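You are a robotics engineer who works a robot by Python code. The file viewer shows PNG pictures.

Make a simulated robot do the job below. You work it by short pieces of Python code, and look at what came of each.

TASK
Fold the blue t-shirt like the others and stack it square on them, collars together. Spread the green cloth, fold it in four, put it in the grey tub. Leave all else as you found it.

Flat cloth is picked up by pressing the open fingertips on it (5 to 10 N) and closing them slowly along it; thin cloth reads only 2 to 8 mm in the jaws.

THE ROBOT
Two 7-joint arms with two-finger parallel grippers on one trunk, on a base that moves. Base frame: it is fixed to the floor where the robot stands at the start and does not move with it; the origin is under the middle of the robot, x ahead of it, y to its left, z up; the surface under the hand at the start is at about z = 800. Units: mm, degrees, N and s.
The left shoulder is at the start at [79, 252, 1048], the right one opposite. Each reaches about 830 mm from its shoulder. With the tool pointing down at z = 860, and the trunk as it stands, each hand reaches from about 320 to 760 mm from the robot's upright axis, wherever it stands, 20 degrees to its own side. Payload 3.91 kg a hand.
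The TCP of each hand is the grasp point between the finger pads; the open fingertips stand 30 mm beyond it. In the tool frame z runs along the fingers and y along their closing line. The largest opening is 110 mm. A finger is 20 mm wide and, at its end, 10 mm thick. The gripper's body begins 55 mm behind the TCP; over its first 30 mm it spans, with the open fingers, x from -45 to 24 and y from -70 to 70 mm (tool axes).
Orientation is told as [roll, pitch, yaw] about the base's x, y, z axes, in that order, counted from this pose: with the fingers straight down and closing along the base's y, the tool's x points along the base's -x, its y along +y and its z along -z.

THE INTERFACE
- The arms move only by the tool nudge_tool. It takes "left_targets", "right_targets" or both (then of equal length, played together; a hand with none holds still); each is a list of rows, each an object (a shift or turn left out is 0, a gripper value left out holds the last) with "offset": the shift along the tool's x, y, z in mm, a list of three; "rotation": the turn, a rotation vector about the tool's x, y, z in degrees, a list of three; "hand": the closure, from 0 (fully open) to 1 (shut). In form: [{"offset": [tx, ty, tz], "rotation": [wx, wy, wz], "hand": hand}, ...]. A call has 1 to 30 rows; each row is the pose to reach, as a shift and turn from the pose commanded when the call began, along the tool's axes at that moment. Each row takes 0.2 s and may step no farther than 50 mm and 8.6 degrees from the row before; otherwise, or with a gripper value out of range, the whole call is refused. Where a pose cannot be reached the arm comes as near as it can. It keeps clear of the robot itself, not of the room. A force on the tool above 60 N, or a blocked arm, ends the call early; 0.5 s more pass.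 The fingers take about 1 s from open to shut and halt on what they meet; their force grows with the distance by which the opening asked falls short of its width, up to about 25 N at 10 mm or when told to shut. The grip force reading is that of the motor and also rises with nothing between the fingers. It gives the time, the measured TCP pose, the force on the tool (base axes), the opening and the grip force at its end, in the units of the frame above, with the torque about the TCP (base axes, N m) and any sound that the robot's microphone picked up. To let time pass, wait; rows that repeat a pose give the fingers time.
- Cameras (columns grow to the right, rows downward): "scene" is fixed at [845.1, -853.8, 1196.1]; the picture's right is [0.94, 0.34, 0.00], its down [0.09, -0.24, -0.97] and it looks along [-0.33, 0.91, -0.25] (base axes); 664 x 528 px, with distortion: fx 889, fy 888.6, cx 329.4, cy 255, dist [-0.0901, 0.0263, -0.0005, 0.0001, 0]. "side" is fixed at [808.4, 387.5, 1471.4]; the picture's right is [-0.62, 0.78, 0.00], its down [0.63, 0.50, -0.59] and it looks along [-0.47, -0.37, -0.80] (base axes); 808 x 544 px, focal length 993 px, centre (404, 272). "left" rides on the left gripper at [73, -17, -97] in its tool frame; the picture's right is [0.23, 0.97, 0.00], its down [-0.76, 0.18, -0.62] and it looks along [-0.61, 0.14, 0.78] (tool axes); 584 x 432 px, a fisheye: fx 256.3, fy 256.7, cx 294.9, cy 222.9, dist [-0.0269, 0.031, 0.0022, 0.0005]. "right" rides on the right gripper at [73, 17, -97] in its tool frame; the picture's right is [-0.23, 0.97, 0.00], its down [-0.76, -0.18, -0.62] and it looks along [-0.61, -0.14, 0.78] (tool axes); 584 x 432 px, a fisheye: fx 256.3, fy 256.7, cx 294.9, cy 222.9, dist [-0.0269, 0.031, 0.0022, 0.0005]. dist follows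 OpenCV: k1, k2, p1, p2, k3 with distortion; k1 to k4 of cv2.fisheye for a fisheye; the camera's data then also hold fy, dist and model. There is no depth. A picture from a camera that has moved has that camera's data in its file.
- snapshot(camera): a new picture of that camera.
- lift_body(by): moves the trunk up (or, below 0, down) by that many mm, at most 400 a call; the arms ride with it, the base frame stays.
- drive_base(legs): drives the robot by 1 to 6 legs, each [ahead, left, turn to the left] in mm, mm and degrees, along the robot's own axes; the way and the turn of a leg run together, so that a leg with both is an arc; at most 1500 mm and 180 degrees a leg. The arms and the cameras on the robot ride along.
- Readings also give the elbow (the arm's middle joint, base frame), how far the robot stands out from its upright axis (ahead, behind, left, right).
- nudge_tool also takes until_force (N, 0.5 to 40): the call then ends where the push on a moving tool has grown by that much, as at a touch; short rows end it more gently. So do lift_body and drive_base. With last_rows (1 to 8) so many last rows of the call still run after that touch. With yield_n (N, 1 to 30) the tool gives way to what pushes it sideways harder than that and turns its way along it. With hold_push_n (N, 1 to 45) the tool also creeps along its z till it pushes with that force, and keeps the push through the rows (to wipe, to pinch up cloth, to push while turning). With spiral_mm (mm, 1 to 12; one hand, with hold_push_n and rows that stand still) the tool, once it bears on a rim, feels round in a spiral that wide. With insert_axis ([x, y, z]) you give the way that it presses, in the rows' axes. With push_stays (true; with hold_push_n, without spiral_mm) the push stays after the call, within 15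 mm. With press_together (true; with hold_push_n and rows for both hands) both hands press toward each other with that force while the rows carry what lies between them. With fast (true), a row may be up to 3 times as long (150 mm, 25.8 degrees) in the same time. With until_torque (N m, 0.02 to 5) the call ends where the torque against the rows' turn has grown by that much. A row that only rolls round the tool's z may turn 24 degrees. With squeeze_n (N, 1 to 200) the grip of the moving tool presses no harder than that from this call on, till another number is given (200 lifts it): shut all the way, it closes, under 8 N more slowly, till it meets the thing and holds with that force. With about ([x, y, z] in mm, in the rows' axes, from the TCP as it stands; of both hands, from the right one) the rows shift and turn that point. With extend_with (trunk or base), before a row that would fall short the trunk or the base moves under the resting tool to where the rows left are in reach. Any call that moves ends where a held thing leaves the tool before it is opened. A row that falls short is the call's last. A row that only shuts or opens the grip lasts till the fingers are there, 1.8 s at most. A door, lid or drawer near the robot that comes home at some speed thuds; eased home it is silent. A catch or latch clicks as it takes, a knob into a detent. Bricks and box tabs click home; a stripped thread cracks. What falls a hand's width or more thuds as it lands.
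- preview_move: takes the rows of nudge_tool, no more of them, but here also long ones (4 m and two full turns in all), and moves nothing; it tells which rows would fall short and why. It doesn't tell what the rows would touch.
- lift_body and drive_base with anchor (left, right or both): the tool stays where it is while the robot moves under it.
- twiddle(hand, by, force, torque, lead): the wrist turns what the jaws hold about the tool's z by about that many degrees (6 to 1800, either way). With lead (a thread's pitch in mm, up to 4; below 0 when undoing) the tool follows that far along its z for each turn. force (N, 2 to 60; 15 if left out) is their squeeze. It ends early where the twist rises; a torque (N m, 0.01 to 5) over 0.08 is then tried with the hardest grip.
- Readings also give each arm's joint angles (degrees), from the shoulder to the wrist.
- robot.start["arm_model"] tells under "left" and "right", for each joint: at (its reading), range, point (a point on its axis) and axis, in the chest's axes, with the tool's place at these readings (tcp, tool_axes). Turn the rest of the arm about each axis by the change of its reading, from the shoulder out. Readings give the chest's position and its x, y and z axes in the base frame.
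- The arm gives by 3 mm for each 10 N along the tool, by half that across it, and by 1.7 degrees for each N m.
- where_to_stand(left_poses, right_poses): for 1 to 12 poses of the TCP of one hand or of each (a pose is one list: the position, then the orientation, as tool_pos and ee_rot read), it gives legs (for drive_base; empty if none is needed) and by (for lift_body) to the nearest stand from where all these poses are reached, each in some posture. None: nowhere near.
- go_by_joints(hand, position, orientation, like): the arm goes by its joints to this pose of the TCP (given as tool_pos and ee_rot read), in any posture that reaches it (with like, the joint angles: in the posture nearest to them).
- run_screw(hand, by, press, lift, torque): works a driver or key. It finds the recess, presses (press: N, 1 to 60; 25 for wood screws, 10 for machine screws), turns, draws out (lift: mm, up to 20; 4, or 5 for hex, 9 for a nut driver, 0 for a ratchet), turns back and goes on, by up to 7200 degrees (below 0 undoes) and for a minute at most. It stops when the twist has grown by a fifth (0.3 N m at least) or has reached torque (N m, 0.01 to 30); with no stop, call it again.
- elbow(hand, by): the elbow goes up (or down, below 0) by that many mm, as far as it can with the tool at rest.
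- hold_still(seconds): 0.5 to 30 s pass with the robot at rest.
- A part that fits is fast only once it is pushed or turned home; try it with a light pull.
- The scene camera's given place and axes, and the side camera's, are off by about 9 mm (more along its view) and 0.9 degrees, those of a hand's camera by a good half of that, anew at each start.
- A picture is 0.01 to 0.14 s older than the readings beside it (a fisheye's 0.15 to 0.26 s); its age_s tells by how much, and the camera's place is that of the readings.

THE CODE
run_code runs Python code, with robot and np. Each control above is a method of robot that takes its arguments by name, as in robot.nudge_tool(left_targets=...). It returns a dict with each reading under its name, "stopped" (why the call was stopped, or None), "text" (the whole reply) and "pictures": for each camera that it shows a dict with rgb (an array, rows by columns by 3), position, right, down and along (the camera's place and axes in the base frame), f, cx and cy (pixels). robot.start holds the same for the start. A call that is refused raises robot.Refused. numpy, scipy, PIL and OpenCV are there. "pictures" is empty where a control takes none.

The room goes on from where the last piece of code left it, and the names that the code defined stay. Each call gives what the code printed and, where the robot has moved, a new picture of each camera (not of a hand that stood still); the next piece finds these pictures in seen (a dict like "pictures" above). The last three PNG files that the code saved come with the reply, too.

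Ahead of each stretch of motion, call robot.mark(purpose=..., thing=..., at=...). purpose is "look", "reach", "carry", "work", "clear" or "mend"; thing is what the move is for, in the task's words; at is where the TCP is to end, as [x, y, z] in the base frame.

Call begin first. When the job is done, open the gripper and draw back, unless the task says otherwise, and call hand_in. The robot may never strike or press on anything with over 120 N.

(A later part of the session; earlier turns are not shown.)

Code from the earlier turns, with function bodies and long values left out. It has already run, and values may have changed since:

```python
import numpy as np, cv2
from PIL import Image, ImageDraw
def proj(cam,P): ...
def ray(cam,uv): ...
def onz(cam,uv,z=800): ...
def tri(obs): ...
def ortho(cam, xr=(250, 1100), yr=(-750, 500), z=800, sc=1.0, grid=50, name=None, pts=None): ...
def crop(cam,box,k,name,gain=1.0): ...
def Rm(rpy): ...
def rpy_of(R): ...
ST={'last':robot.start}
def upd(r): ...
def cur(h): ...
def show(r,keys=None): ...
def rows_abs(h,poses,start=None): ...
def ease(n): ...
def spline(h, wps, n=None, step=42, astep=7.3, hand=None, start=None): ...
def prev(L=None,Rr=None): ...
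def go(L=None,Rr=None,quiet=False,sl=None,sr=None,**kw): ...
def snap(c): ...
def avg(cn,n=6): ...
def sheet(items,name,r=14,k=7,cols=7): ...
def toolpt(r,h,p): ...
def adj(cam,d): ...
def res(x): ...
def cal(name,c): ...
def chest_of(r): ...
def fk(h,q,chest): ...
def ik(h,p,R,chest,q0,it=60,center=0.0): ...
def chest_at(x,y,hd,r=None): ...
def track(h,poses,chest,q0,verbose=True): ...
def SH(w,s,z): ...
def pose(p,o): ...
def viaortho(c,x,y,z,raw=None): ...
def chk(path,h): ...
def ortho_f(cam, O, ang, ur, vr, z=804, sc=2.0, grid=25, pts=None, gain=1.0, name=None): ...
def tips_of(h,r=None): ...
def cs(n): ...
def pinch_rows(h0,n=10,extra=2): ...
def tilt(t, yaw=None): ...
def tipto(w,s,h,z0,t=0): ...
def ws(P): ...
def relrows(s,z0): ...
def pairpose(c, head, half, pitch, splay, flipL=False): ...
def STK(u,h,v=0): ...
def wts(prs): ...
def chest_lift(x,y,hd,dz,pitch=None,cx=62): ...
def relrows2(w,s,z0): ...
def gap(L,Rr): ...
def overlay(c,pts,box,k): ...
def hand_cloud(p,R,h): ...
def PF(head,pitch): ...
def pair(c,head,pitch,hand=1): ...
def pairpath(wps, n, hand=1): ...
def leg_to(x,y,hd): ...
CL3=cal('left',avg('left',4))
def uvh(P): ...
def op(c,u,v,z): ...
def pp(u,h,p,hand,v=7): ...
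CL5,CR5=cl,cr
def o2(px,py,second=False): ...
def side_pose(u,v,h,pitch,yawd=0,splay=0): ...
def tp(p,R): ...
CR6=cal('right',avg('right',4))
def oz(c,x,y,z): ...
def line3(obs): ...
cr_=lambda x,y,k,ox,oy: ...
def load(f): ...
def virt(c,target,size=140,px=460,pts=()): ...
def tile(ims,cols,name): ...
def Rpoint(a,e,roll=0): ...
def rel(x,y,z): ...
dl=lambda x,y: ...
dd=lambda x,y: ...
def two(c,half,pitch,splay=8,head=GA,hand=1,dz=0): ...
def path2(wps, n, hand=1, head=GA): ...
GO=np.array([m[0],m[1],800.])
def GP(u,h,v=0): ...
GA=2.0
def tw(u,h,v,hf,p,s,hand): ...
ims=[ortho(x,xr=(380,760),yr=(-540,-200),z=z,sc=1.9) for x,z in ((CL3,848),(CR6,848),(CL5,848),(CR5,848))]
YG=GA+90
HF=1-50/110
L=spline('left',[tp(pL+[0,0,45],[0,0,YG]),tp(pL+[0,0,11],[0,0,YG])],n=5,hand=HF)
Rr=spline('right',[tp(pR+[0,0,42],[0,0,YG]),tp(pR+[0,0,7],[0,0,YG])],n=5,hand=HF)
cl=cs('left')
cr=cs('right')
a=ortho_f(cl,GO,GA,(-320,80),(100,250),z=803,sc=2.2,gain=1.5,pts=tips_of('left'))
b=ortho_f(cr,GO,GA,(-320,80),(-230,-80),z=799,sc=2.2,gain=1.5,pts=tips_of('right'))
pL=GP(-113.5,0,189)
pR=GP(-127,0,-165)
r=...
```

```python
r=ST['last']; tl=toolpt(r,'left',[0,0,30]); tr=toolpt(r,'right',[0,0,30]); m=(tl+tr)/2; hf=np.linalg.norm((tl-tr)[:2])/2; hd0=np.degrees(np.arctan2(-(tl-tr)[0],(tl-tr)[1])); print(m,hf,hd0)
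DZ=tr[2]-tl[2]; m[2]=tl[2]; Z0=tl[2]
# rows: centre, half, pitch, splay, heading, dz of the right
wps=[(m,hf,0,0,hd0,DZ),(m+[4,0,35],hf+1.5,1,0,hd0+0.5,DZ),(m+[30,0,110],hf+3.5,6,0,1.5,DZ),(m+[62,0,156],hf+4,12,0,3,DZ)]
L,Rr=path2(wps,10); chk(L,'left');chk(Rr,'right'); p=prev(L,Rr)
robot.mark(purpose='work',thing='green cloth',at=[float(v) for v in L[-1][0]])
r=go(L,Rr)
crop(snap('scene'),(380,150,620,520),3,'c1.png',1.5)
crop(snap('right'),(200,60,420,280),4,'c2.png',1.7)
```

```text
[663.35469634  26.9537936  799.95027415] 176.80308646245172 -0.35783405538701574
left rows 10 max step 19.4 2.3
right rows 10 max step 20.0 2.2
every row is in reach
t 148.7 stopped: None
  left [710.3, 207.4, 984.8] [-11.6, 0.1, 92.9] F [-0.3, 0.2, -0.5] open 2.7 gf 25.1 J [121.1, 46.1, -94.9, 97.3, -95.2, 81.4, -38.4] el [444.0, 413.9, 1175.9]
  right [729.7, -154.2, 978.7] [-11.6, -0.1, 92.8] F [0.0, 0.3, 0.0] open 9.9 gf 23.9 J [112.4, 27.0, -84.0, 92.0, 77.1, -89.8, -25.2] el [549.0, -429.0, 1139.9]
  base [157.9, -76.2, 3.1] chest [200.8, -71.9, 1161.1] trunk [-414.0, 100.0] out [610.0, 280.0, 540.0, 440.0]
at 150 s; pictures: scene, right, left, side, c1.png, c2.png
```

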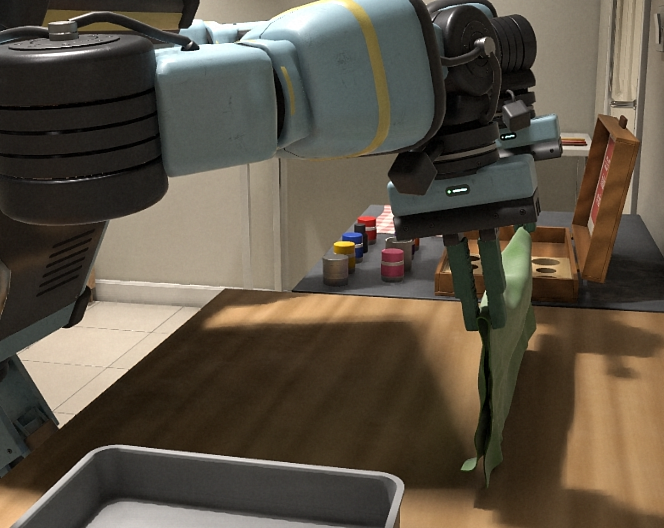

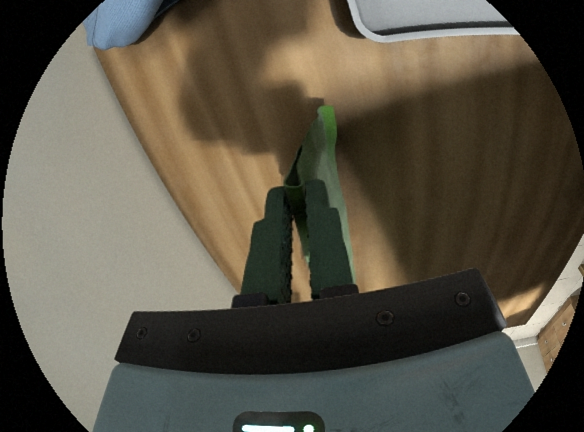

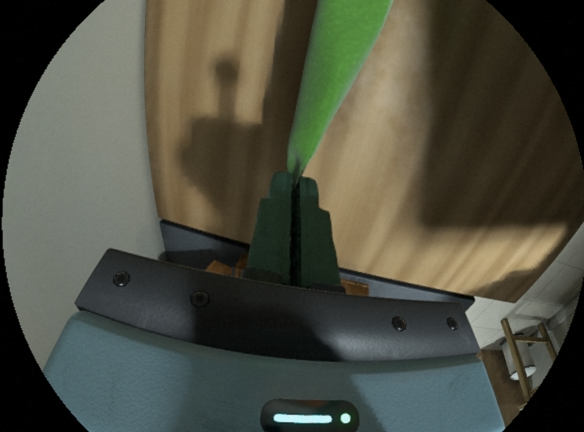

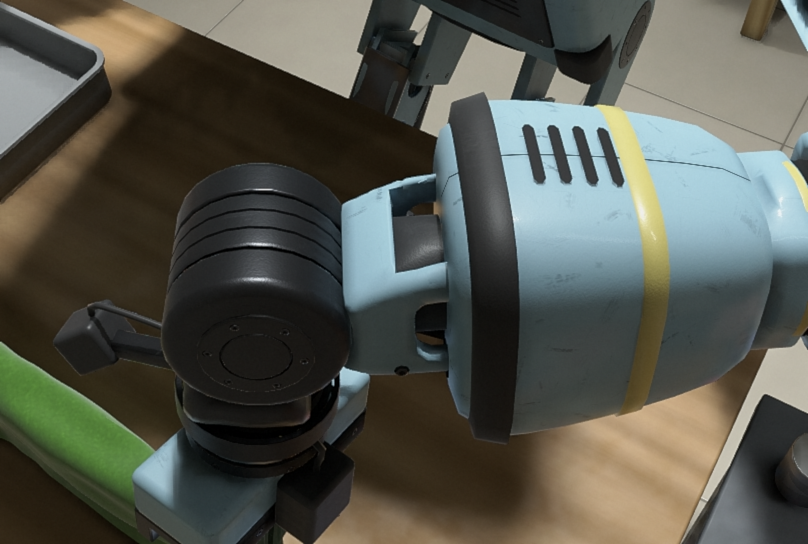

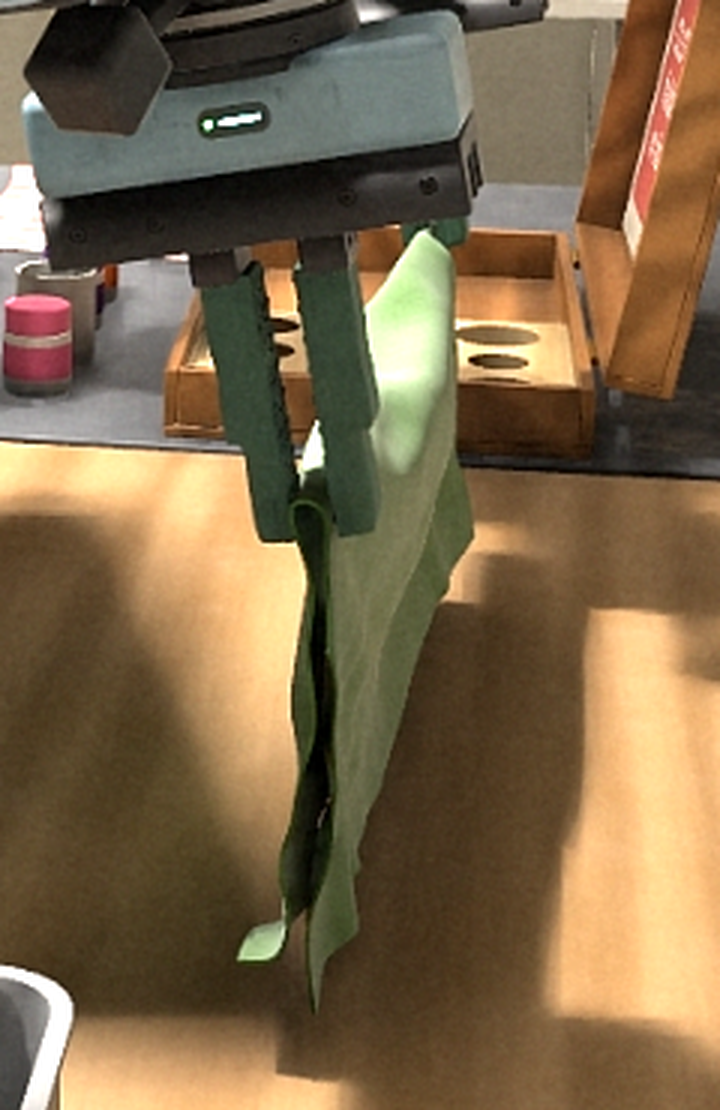

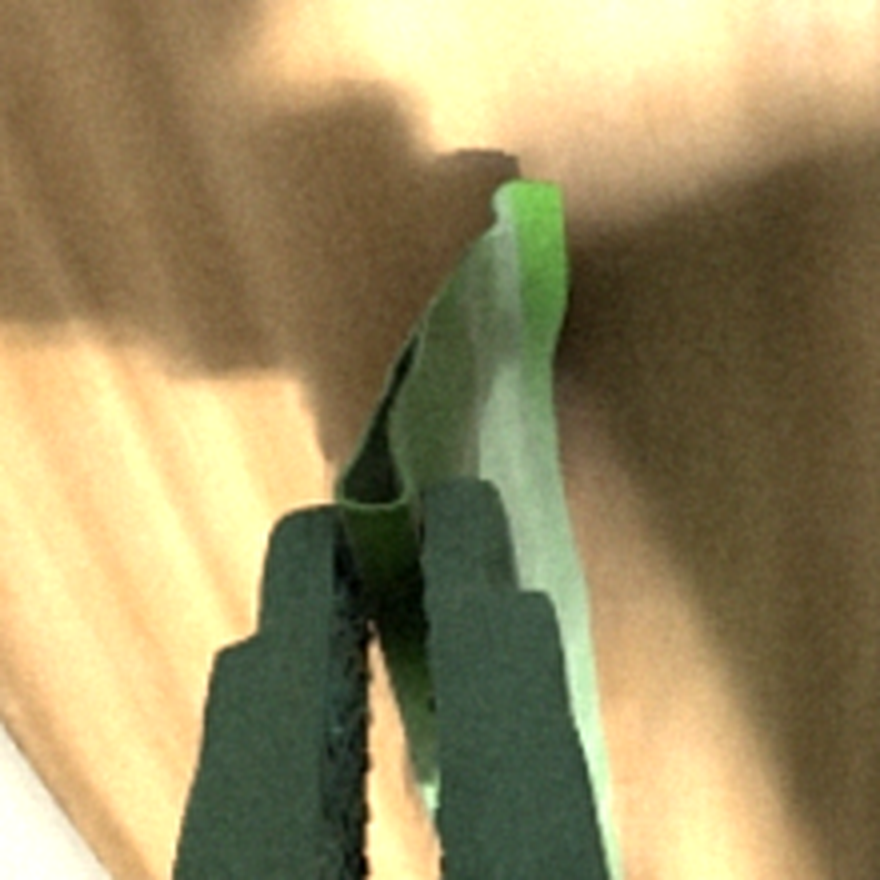

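```python
H=hf+4
wps=[(m+[62,0,156],H,12,0,3,DZ)]+[(m+[x,0,h],H,p_,0,hd,DZ) for x,h,p_,hd in [(52,143,14,3.5),(22,118,17,4),(-36,62,22,5),(-76,23,25,5),(-98,9,26,5)]]
L,Rr=path2(wps,15); chk(L,'left');chk(Rr,'right'); p=prev(L,Rr)
if 'every row' in p['text']:
    robot.mark(purpose='work',thing='green cloth',at=[float(v) for v in L[-1][0]])
    r=go(L,Rr)
    crop(snap('scene'),(280,300,580,520),4,'c1.png',1.5)
```

```text
left rows 15 max step 17.0 1.6
right rows 15 max step 16.5 1.6
every row is in reach
t 155.1 stopped: None
  left [535.9, 206.0, 838.5] [-25.9, -0.4, 95.0] F [-0.4, 0.4, -0.5] open 2.7 gf 25.5 J [101.3, 63.8, -107.5, 138.0, -144.0, 73.0, -2.1] el [354.0, 475.9, 1101.1]
  right [568.4, -155.5, 832.5] [-26.0, 0.0, 95.2] F [0.2, 0.2, 0.1] open 10.2 gf 24.9 J [95.9, 33.6, -100.6, 128.4, 38.1, -87.0, 7.8] el [515.9, -467.0, 1049.0]
  base [157.9, -76.2, 3.1] chest [201.0, -71.7, 1160.1] trunk [-414.0, 100.0] out [430.0, 280.0, 610.0, 480.0]
at 155 s; pictures: scene, right, left, side, c1.png
```

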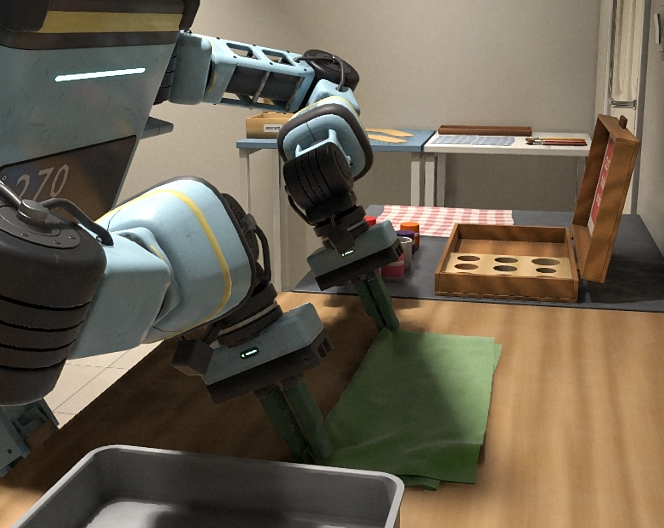

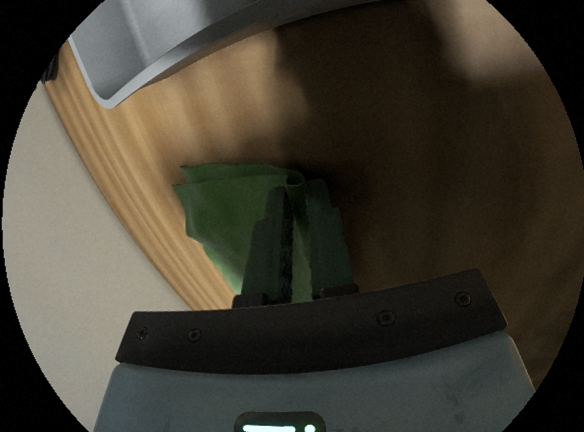

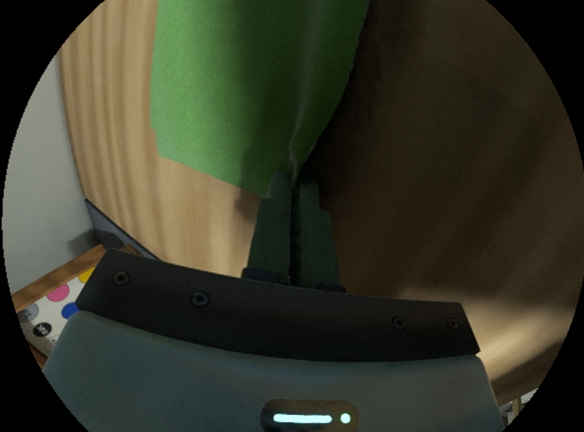

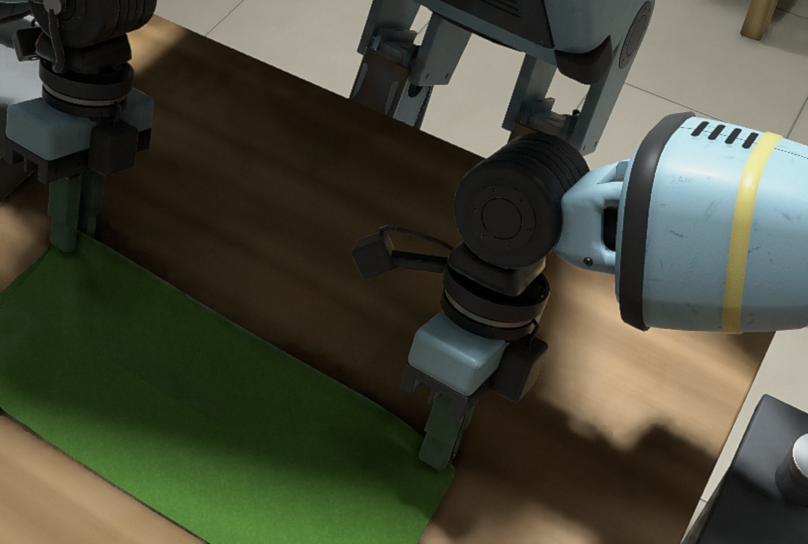

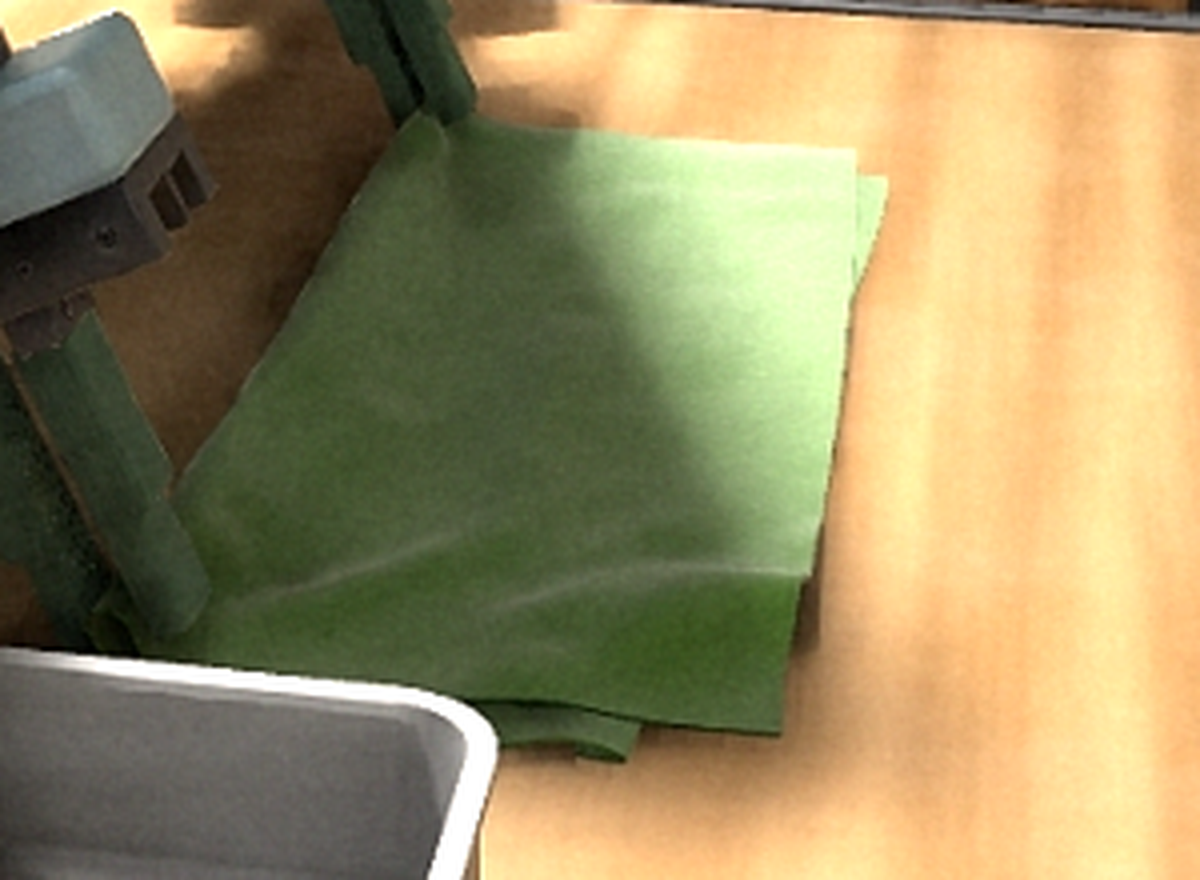

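```python
cl=cs('left'); cr=cs('right'); cd=cs('side'); c=cs('scene')
GO2=np.array([m[0]-98,m[1],800.])
ims=[ortho_f(x,GO2,5,(-60,190),(-240,230),z=z,sc=1.6,gain=1.6) for x,z in ((cd,804),(c,804),(cl,805),(cr,799))]
tile(ims,2,'o.png')
crop(cr,(160,130,340,290),6,'c1.png',2.2)
```

```text
at 155 s; pictures: o.png, c1.png
```

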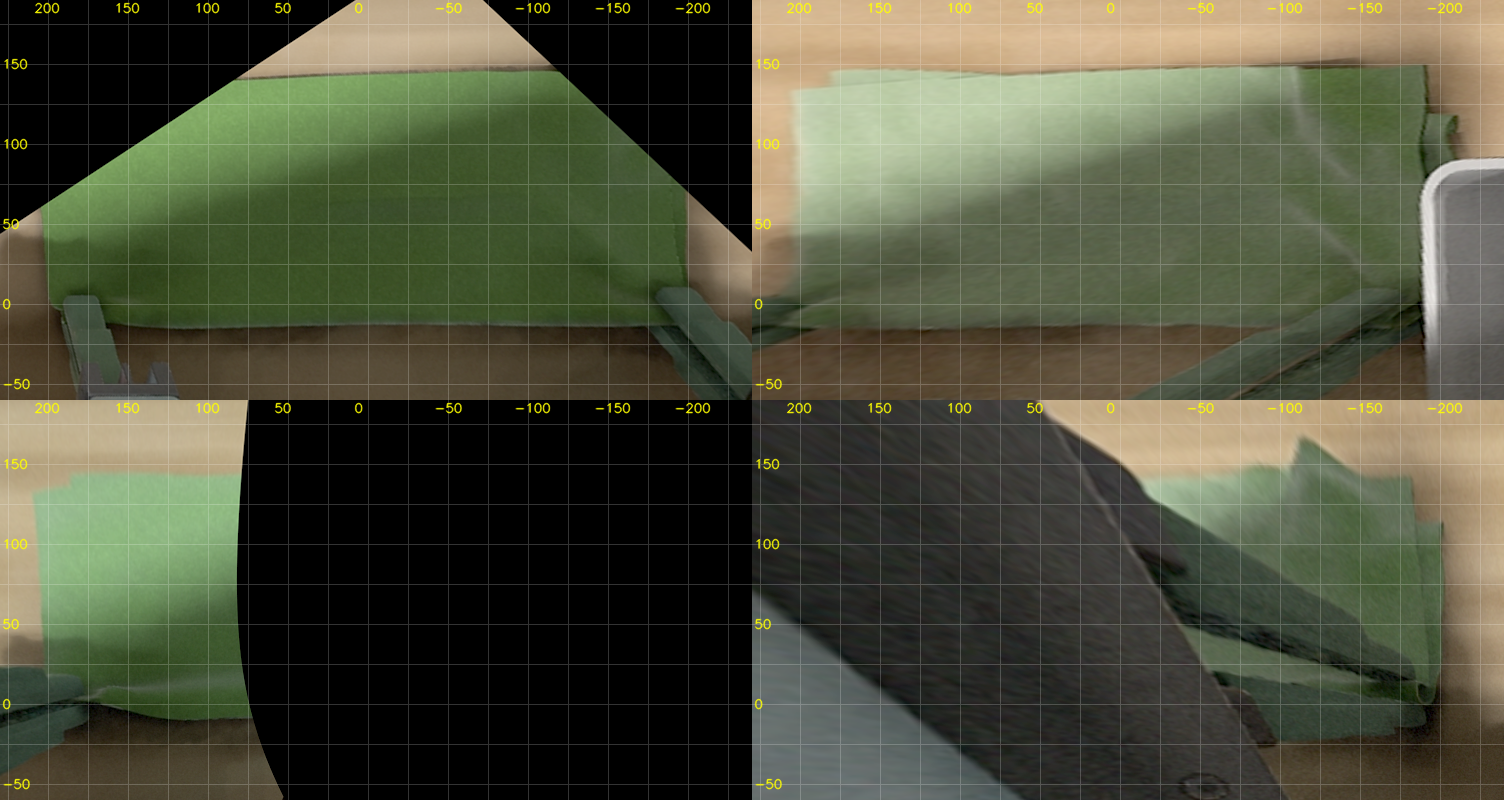

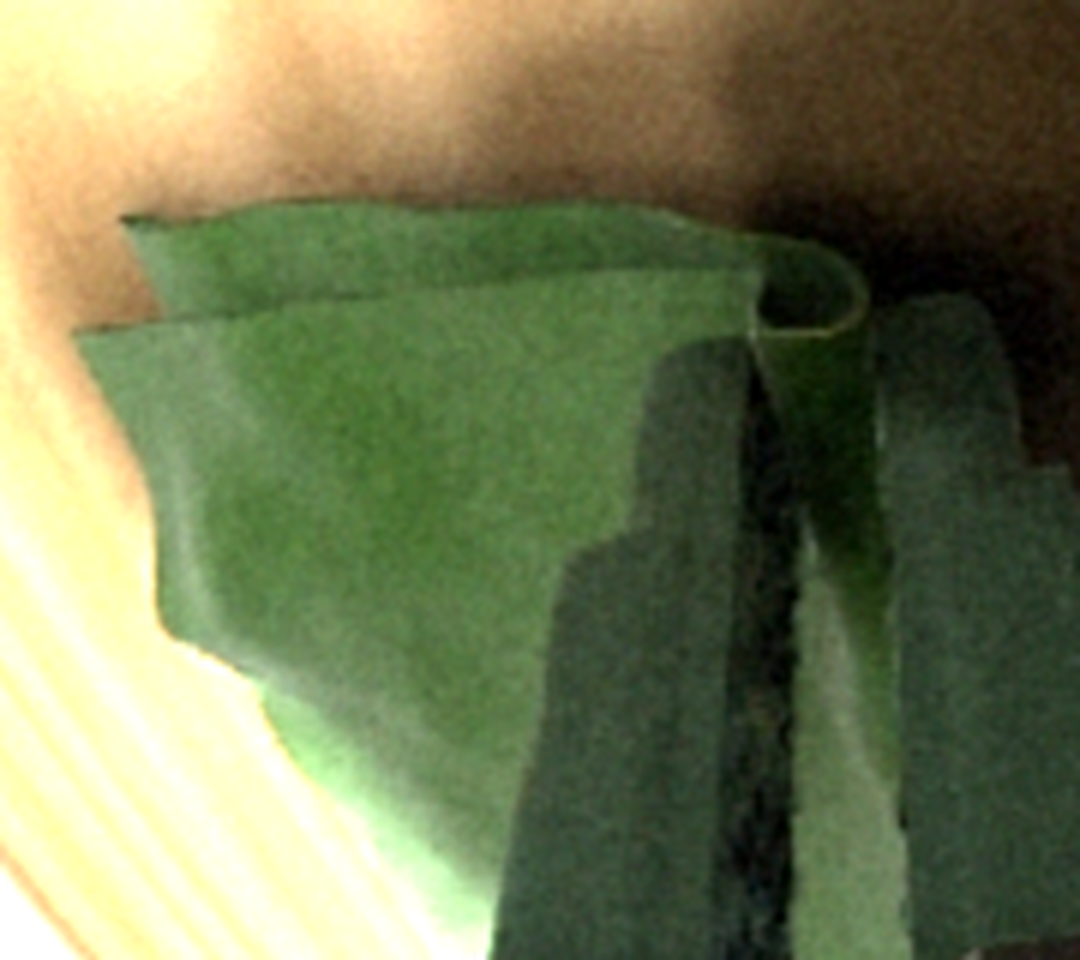

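```python
import inspect
sd=cs('side'); sc_=cs('scene')
Image.fromarray(sd['rgb']).save('a_side.png'); Image.fromarray(sc_['rgb']).save('a_scene.png')
ortho_f(sd,GO2,5,(-80,220),(-280,280),z=804,sc=2.0,name='a_ortho.png')
print(ST['last']['text'][:1500])
```

```text
time_s: 155.1
left_tool_pos: [535.9, 206.0, 838.5]
left_ee_rot: [-25.9, -0.4, 95.0]
left_ft_force: [-0.4, 0.4, -0.5]
left_wrist_torque: [-0.06, -0.04, -0.04]
left_opening: 2.7
left_grip_force: 25.5
left_joint angles: [101.3, 63.8, -107.5, 138.0, -144.0, 73.0, -2.1]
left_elbow: [354.0, 475.9, 1101.1]
right_tool_pos: [568.4, -155.5, 832.5]
right_ee_rot: [-26.0, 0.0, 95.2]
right_ft_force: [0.2, 0.2, 0.1]
right_wrist_torque: [-0.03, 0.05, 0.01]
right_opening: 10.2
right_grip_force: 24.9
right_joint angles: [95.9, 33.6, -100.6, 128.4, 38.1, -87.0, 7.8]
right_elbow: [515.9, -467.0, 1049.0]
left joints allow a turn about the tool's z of: [190.0, -230.0]
right joints allow a turn about the tool's z of: [240.0, -220.0]
trunk travel left (down, up): [-414.0, 100.0]
robot x, y, heading: [157.9, -76.2, 3.1]
stands out: [430.0, 280.0, 610.0, 480.0]
chest position: [201.0, -71.7, 1160.1]
chest axes: [[0.9023, 0.0501, -0.4281], [-0.0554, 0.9985, 0.0001], [0.4275, 0.0237, 0.9037]]
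at 155 s; pictures: a_side.png, a_scene.png, a_ortho.png
```

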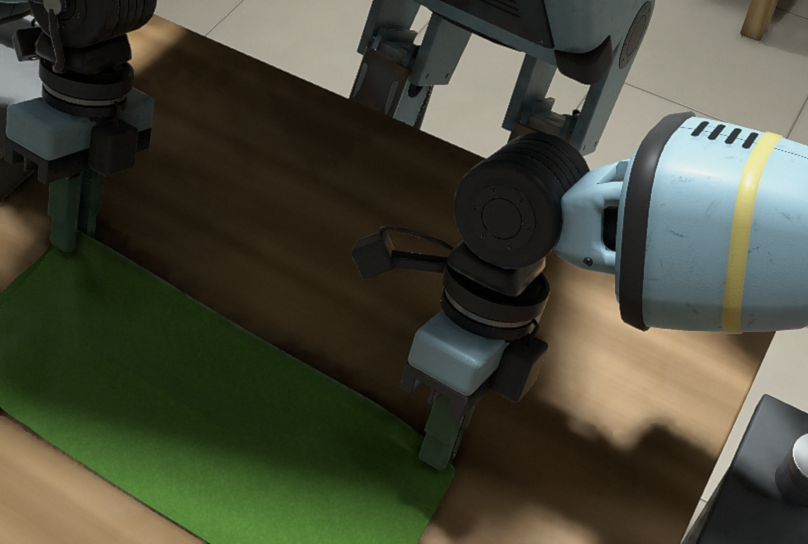

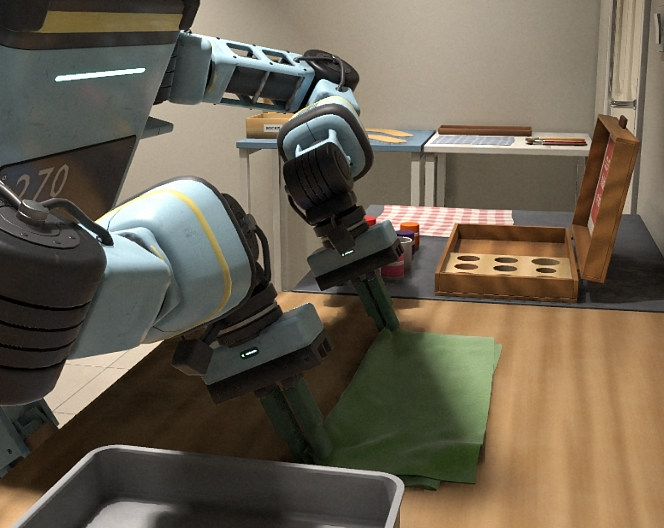

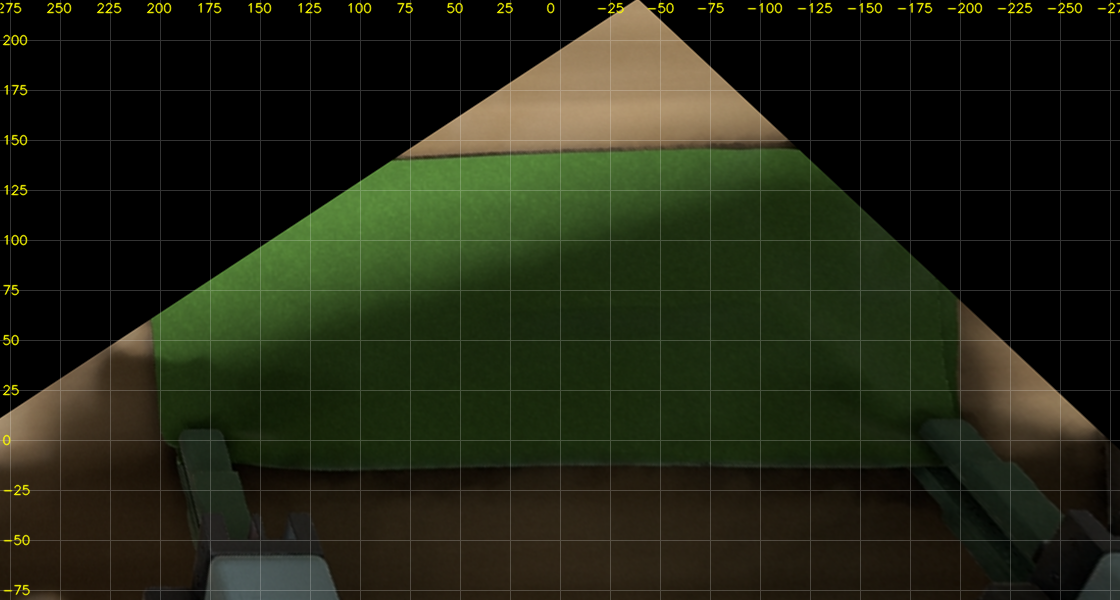

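```python
crop(sc_,(310,310,520,500),5,'a_sc.png',1.3)
rc=cs('right'); lc=cs('left')
Image.fromarray(np.clip(np.hstack([lc['rgb'],rc['rgb']]).astype(float)*1.5,0,255).astype(np.uint8)).resize((1752,648),Image.LANCZOS).save('a_hands.png')
ortho_f(sc_,GO2,5,(-80,220),(-280,280),z=804,sc=2.0,name='a_ortho.png')
```

```text
at 155 s; pictures: a_sc.png, a_hands.png, a_ortho.png
```

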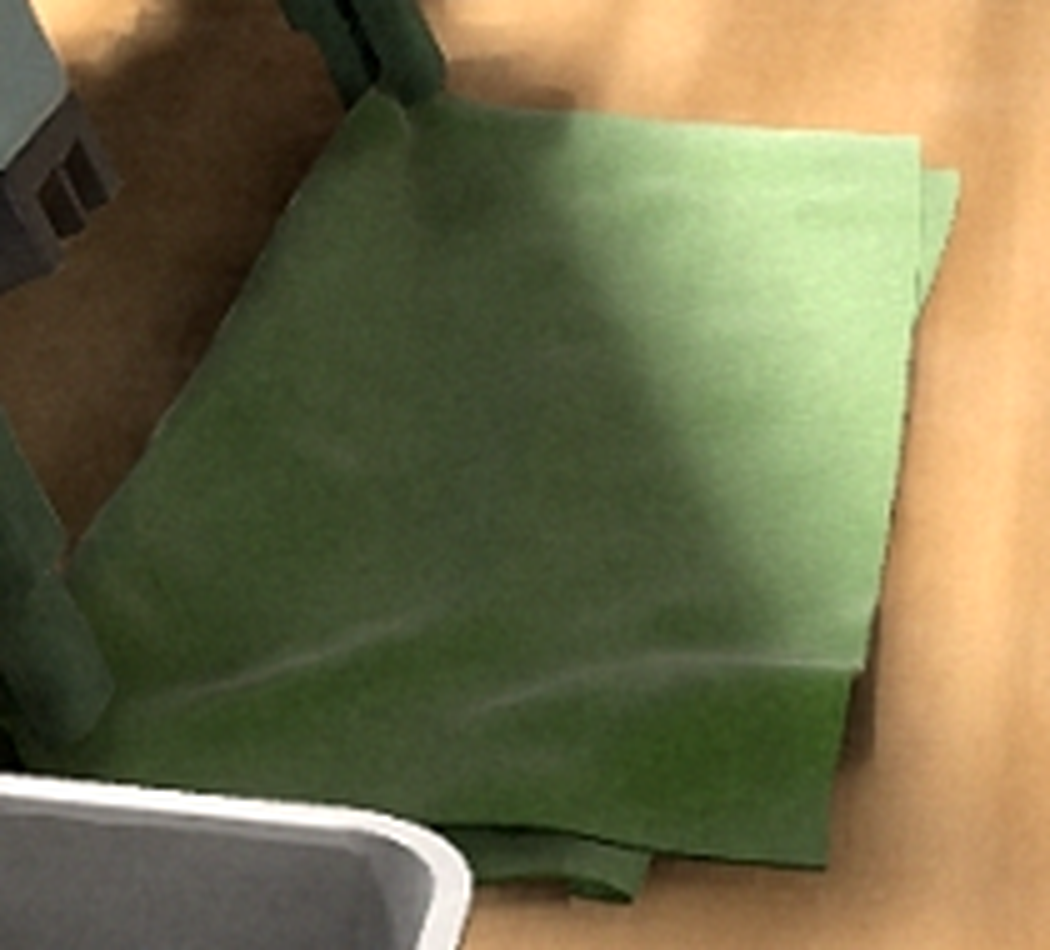

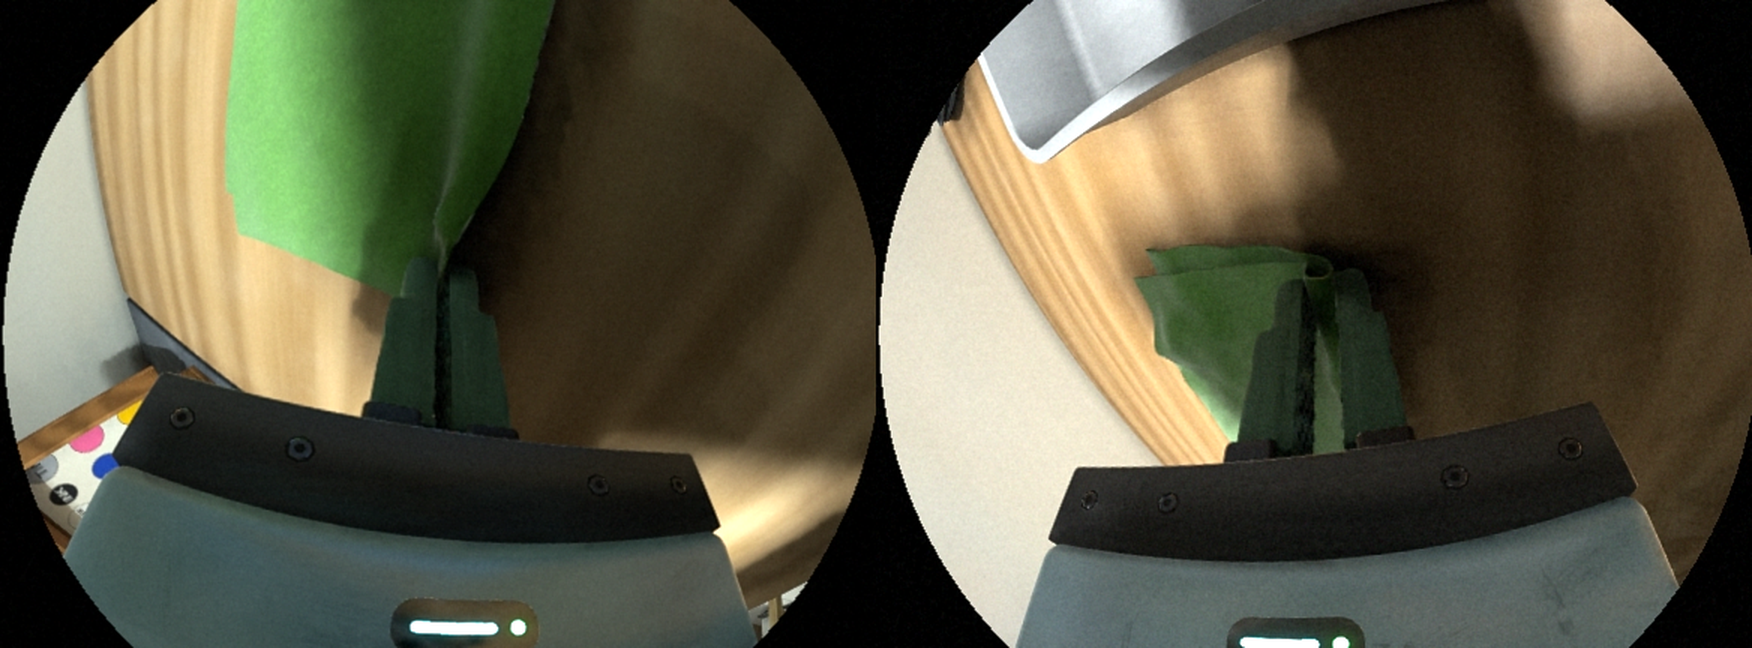

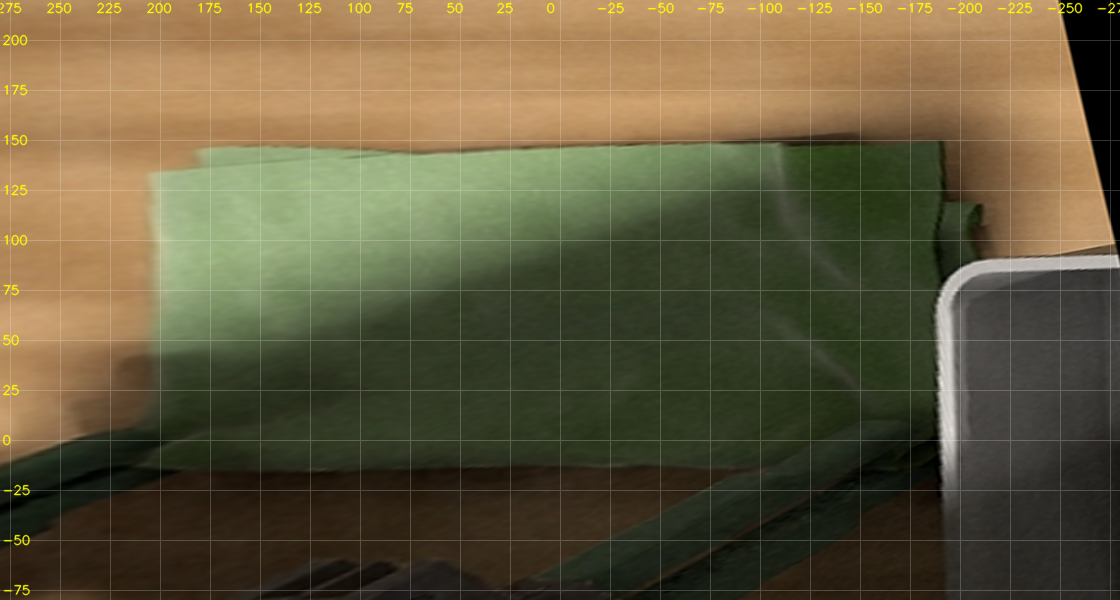

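```python
U=np.array([np.cos(np.radians(5)),np.sin(np.radians(5)),0]); V=np.array([-U[1],U[0],0])
c2=GO2+64*U+1*V; print(c2)
L=[];Rr=[]
for du,dz_,h in ((-99,11,0.9),(-100,13,0.8),(-102,16,0.75),(-102,24,0.75)):
    a,b=two(m+[du,0,dz_],H,26,0,5,h,DZ); L.append(a); Rr.append(b)
wps=[(m+[-102,0,24],H,26,0,5,DZ),(m+[-92,0,75],H-3,16,1,3,DZ),([c2[0]-15,c2[1],915],140,4,5,-20,DZ),([c2[0],c2[1],905],110,0,8,-40,DZ)]
L2,R2=path2(wps,12,0.75)
hs=np.linspace(0.75,0.5,12)
L+= [(p[0],p[1],float(h)) for p,h in zip(L2,hs)]; Rr+=[(p[0],p[1],float(h)) for p,h in zip(R2,hs)]
print(chk(L,'left'),chk(Rr,'right')); print(gap(L,Rr))
print(prev(L,Rr))
r=ST['last']
track('left',L,chest_of(r),r['left_joint angles']); track('right',Rr,chest_of(r),r['right_joint angles'])
```

```text
[629.02400127  33.52795583 800.        ]
left rows 16 max step 27.9 6.2
right rows 16 max step 26.0 6.0
None None
[210, 210, 210, 210, 211, 210, 208, 200, 189, 175, 160, 148, 136, 124, 114, 109]
every row is in reach
{'stopped': None, 'text': 'every row is in reach', 'every row is in reach': '', 'pictures': {}}
left [535. 206. 841.] q [ 101.   64. -107.  138. -144.   73.   -2.] err 0.0 0.0 elbow [ 353.  476. 1102.] wrist [ 453.  199. 1012.]
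left [534. 206. 843.] q [ 102.   64. -107.  139. -144.   73.   -2.] err 0.0 0.0 elbow [ 352.  477. 1103.] wrist [ 452.  199. 1014.]
left [532. 206. 846.] q [ 102.   65. -107.  139. -143.   73.   -2.] err 0.0 0.0 elbow [ 351.  478. 1104.] wrist [ 450.  199. 1017.]
left [532. 206. 854.] q [ 103.   65. -107.  140. -142.   74.   -2.] err 0.2 0.0 elbow [ 350.  479. 1107.] wrist [ 449.  199. 1024.]
left [537. 206. 872.] q [ 107.   65. -105.  139. -133.   75.   -6.] err 0.0 0.0 elbow [ 352.  479. 1119.] wrist [ 464.  201. 1047.]
left [547. 205. 898.] q [ 112.   65. -102.  137. -120.   75.  -13.] err 0.0 0.0 elbow [ 358.  478. 1134.] wrist [ 489.  204. 1078.]
left [562. 204. 913.] q [ 114.   63. -100.  132. -111.   76.  -19.] err 0.0 0.0 elbow [ 367.  473. 1143.] wrist [ 515.  207. 1097.]
left [583. 200. 925.] q [ 116.   60.  -99.  126. -104.   76.  -27.] err 0.0 0.0 elbow [ 381.  465. 1150.] wrist [ 546.  208. 1111.]
left [608. 193. 934.] q [117.  56. -98. 119. -97.  77. -37.] err 0.0 0.0 elbow [ 399.  453. 1155.] wrist [ 582.  206. 1122.]
left [633. 184. 941.] q [118.  52. -97. 111. -92.  77. -46.] err 0.0 0.0 elbow [ 419.  437. 1158.] wrist [ 616.  201. 1129.]
left [654. 173. 944.] q [118.  48. -96. 104. -88.  79. -55.] err 0.0 0.0 elbow [ 438.  420. 1159.] wrist [ 645.  192. 1133.]
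left [670. 161. 945.] q [117.  44. -96.  99. -86.  80. -62.] err 0.0 0.0 elbow [ 454.  404. 1158.] wrist [ 667.  182. 1134.]
left [683. 149. 944.] q [117.  40. -96.  94. -84.  81. -69.] err 0.0 0.0 elbow [ 468.  387. 1157.] wrist [ 687.  171. 1133.]
left [693. 137. 941.] q [116.  36. -95.  89. -82.  83. -75.] err 0.0 0.0 elbow [ 481.  370. 1154.] wrist [ 704.  158. 1130.]
left [700. 127. 938.] q [116.  34. -95.  85. -82.  83. -80.] err 0.0 0.0 elbow [ 489.  357. 1152.] wrist [ 715.  147. 1126.]
left [702. 121. 935.] q [116.  32. -95.  84. -81.  84. -82.] err 0.2 0.0 elbow [ 493.  350. 1150.] wrist [ 719.  141. 1123.]
right [ 567. -154.  835.] q [  96.   33. -100.  129.   38.  -88.    8.] err 0.0 0.0 elbow [ 517. -465. 1049.] wrist [ 484. -162. 1006.]
right [ 566. -154.  837.] q [  96.   33. -100.  129.   39.  -88.    8.] err 0.0 0.0 elbow [ 517. -465. 1050.] wrist [ 483. -162. 1008.]
right [ 564. -154.  840.] q [  96.   33. -100.  130.   39.  -88.    9.] err 0.0 0.0 elbow [ 518. -465. 1051.] wrist [ 481. -162. 1011.]
right [ 564. -154.  848.] q [ 97.  34. -99. 130.  40. -89.   8.] err 0.1 0.0 elbow [ 519. -466. 1055.] wrist [ 481. -162. 1019.]
right [ 567. -154.  866.] q [ 99.  34. -96. 130.  47. -89.   6.] err 0.0 0.0 elbow [ 522. -467. 1068.] wrist [ 494. -161. 1041.]
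right [ 571. -153.  892.] q [102.  34. -92. 128.  57. -90.   4.] err 0.0 0.0 elbow [ 526. -467. 1083.] wrist [ 512. -159. 1073.]
right [ 573. -150.  907.] q [104.  33. -89. 126.  64. -91.   4.] err 0.0 0.0 elbow [ 529. -464. 1092.] wrist [ 527. -156. 1092.]
right [ 573. -142.  919.] q [104.  32. -87. 124.  69. -92.   6.] err 0.0 0.0 elbow [ 534. -457. 1095.] wrist [ 536. -148. 1105.]
right [ 570. -131.  929.] q [104.  30. -85. 123.  73. -93.  11.] err 0.0 0.0 elbow [ 539. -446. 1096.] wrist [ 541. -138. 1116.]
right [ 567. -118.  935.] q [104.  28. -84. 121.  75. -94.  17.] err 0.0 0.0 elbow [ 543. -433. 1095.] wrist [ 544. -126. 1124.]
right [ 564. -104.  939.] q [104.  25. -83. 119.  76. -95.  23.] err 0.0 0.0 elbow [ 547. -421. 1093.] wrist [ 545. -115. 1128.]
right [562. -93. 939.] q [103.  24. -82. 118.  76. -95.  29.] err 0.1 0.1 elbow [ 549. -412. 1090.] wrist [ 545. -106. 1128.]
right [559. -81. 938.] q [103.  22. -81. 117.  76. -95.  34.] err 0.1 0.1 elbow [ 551. -403. 1085.] wrist [ 544.  -97. 1127.]
right [558. -69. 936.] q [102.  20. -81. 116.  75. -94.  40.] err 0.1 0.1 elbow [ 552. -393. 1081.] wrist [ 543.  -87. 1124.]
right [556. -60. 932.] q [101.  19. -81. 115.  74. -94.  45.] err 0.1 0.1 elbow [ 553. -384. 1076.] wrist [ 540.  -79. 1120.]
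right [556. -54. 929.] q [101.  18. -82. 115.  73. -94.  48.] err 0.0 0.0 elbow [ 553. -379. 1074.] wrist [ 539.  -74. 1117.]
at 155 s; pictures: scene, side
```

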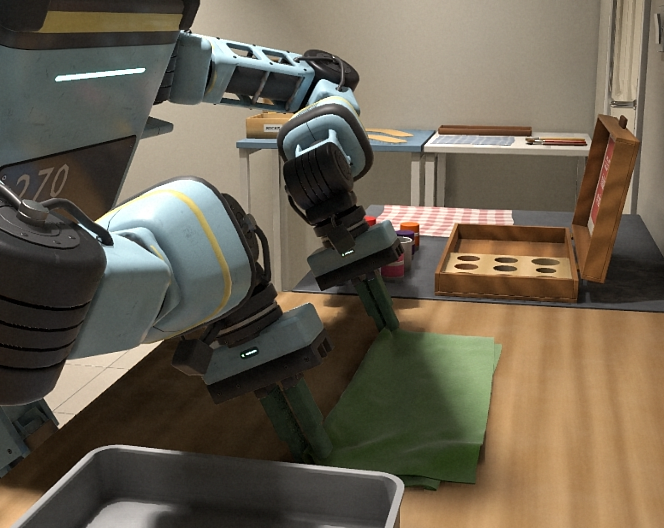

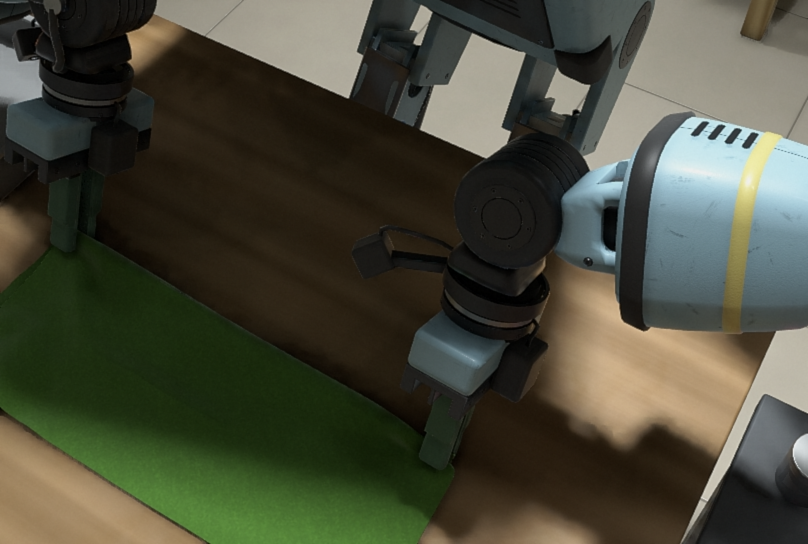

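```python
robot.mark(purpose='clear',thing='green cloth',at=[float(x) for x in L[6][0]])
r=go(L[:7],Rr[:7])
sd=cs('side'); sc_=cs('scene')
ortho_f(sc_,GO2,5,(-80,220),(-280,280),z=804,sc=2.0,name='a_ortho.png')
ortho_f(sd,GO2,5,(-80,220),(-280,280),z=804,sc=2.0,gain=1.6,name='a_ortho2.png')
```

```text
t 156.9 stopped: None
  left [562.0, 204.6, 912.4] [-14.1, 1.6, 91.8] F [-0.3, 0.2, -0.2] open 32.7 gf 0.0 J [114.6, 63.2, -100.4, 132.0, -110.6, 75.5, -19.3] el [365.0, 474.0, 1142.9]
  right [573.0, -149.3, 907.6] [-14.1, -1.3, 92.5] F [0.1, 0.1, 0.0] open 32.7 gf 0.2 J [102.8, 33.4, -88.5, 126.4, 64.2, -91.4, 3.1] el [528.9, -464.0, 1088.1]
  base [157.9, -76.2, 3.1] chest [201.3, -71.6, 1159.7] trunk [-414.0, 100.0] out [460.0, 280.0, 600.0, 470.0]
at 157 s; pictures: scene, right, left, side, a_ortho.png, a_ortho2.png
```

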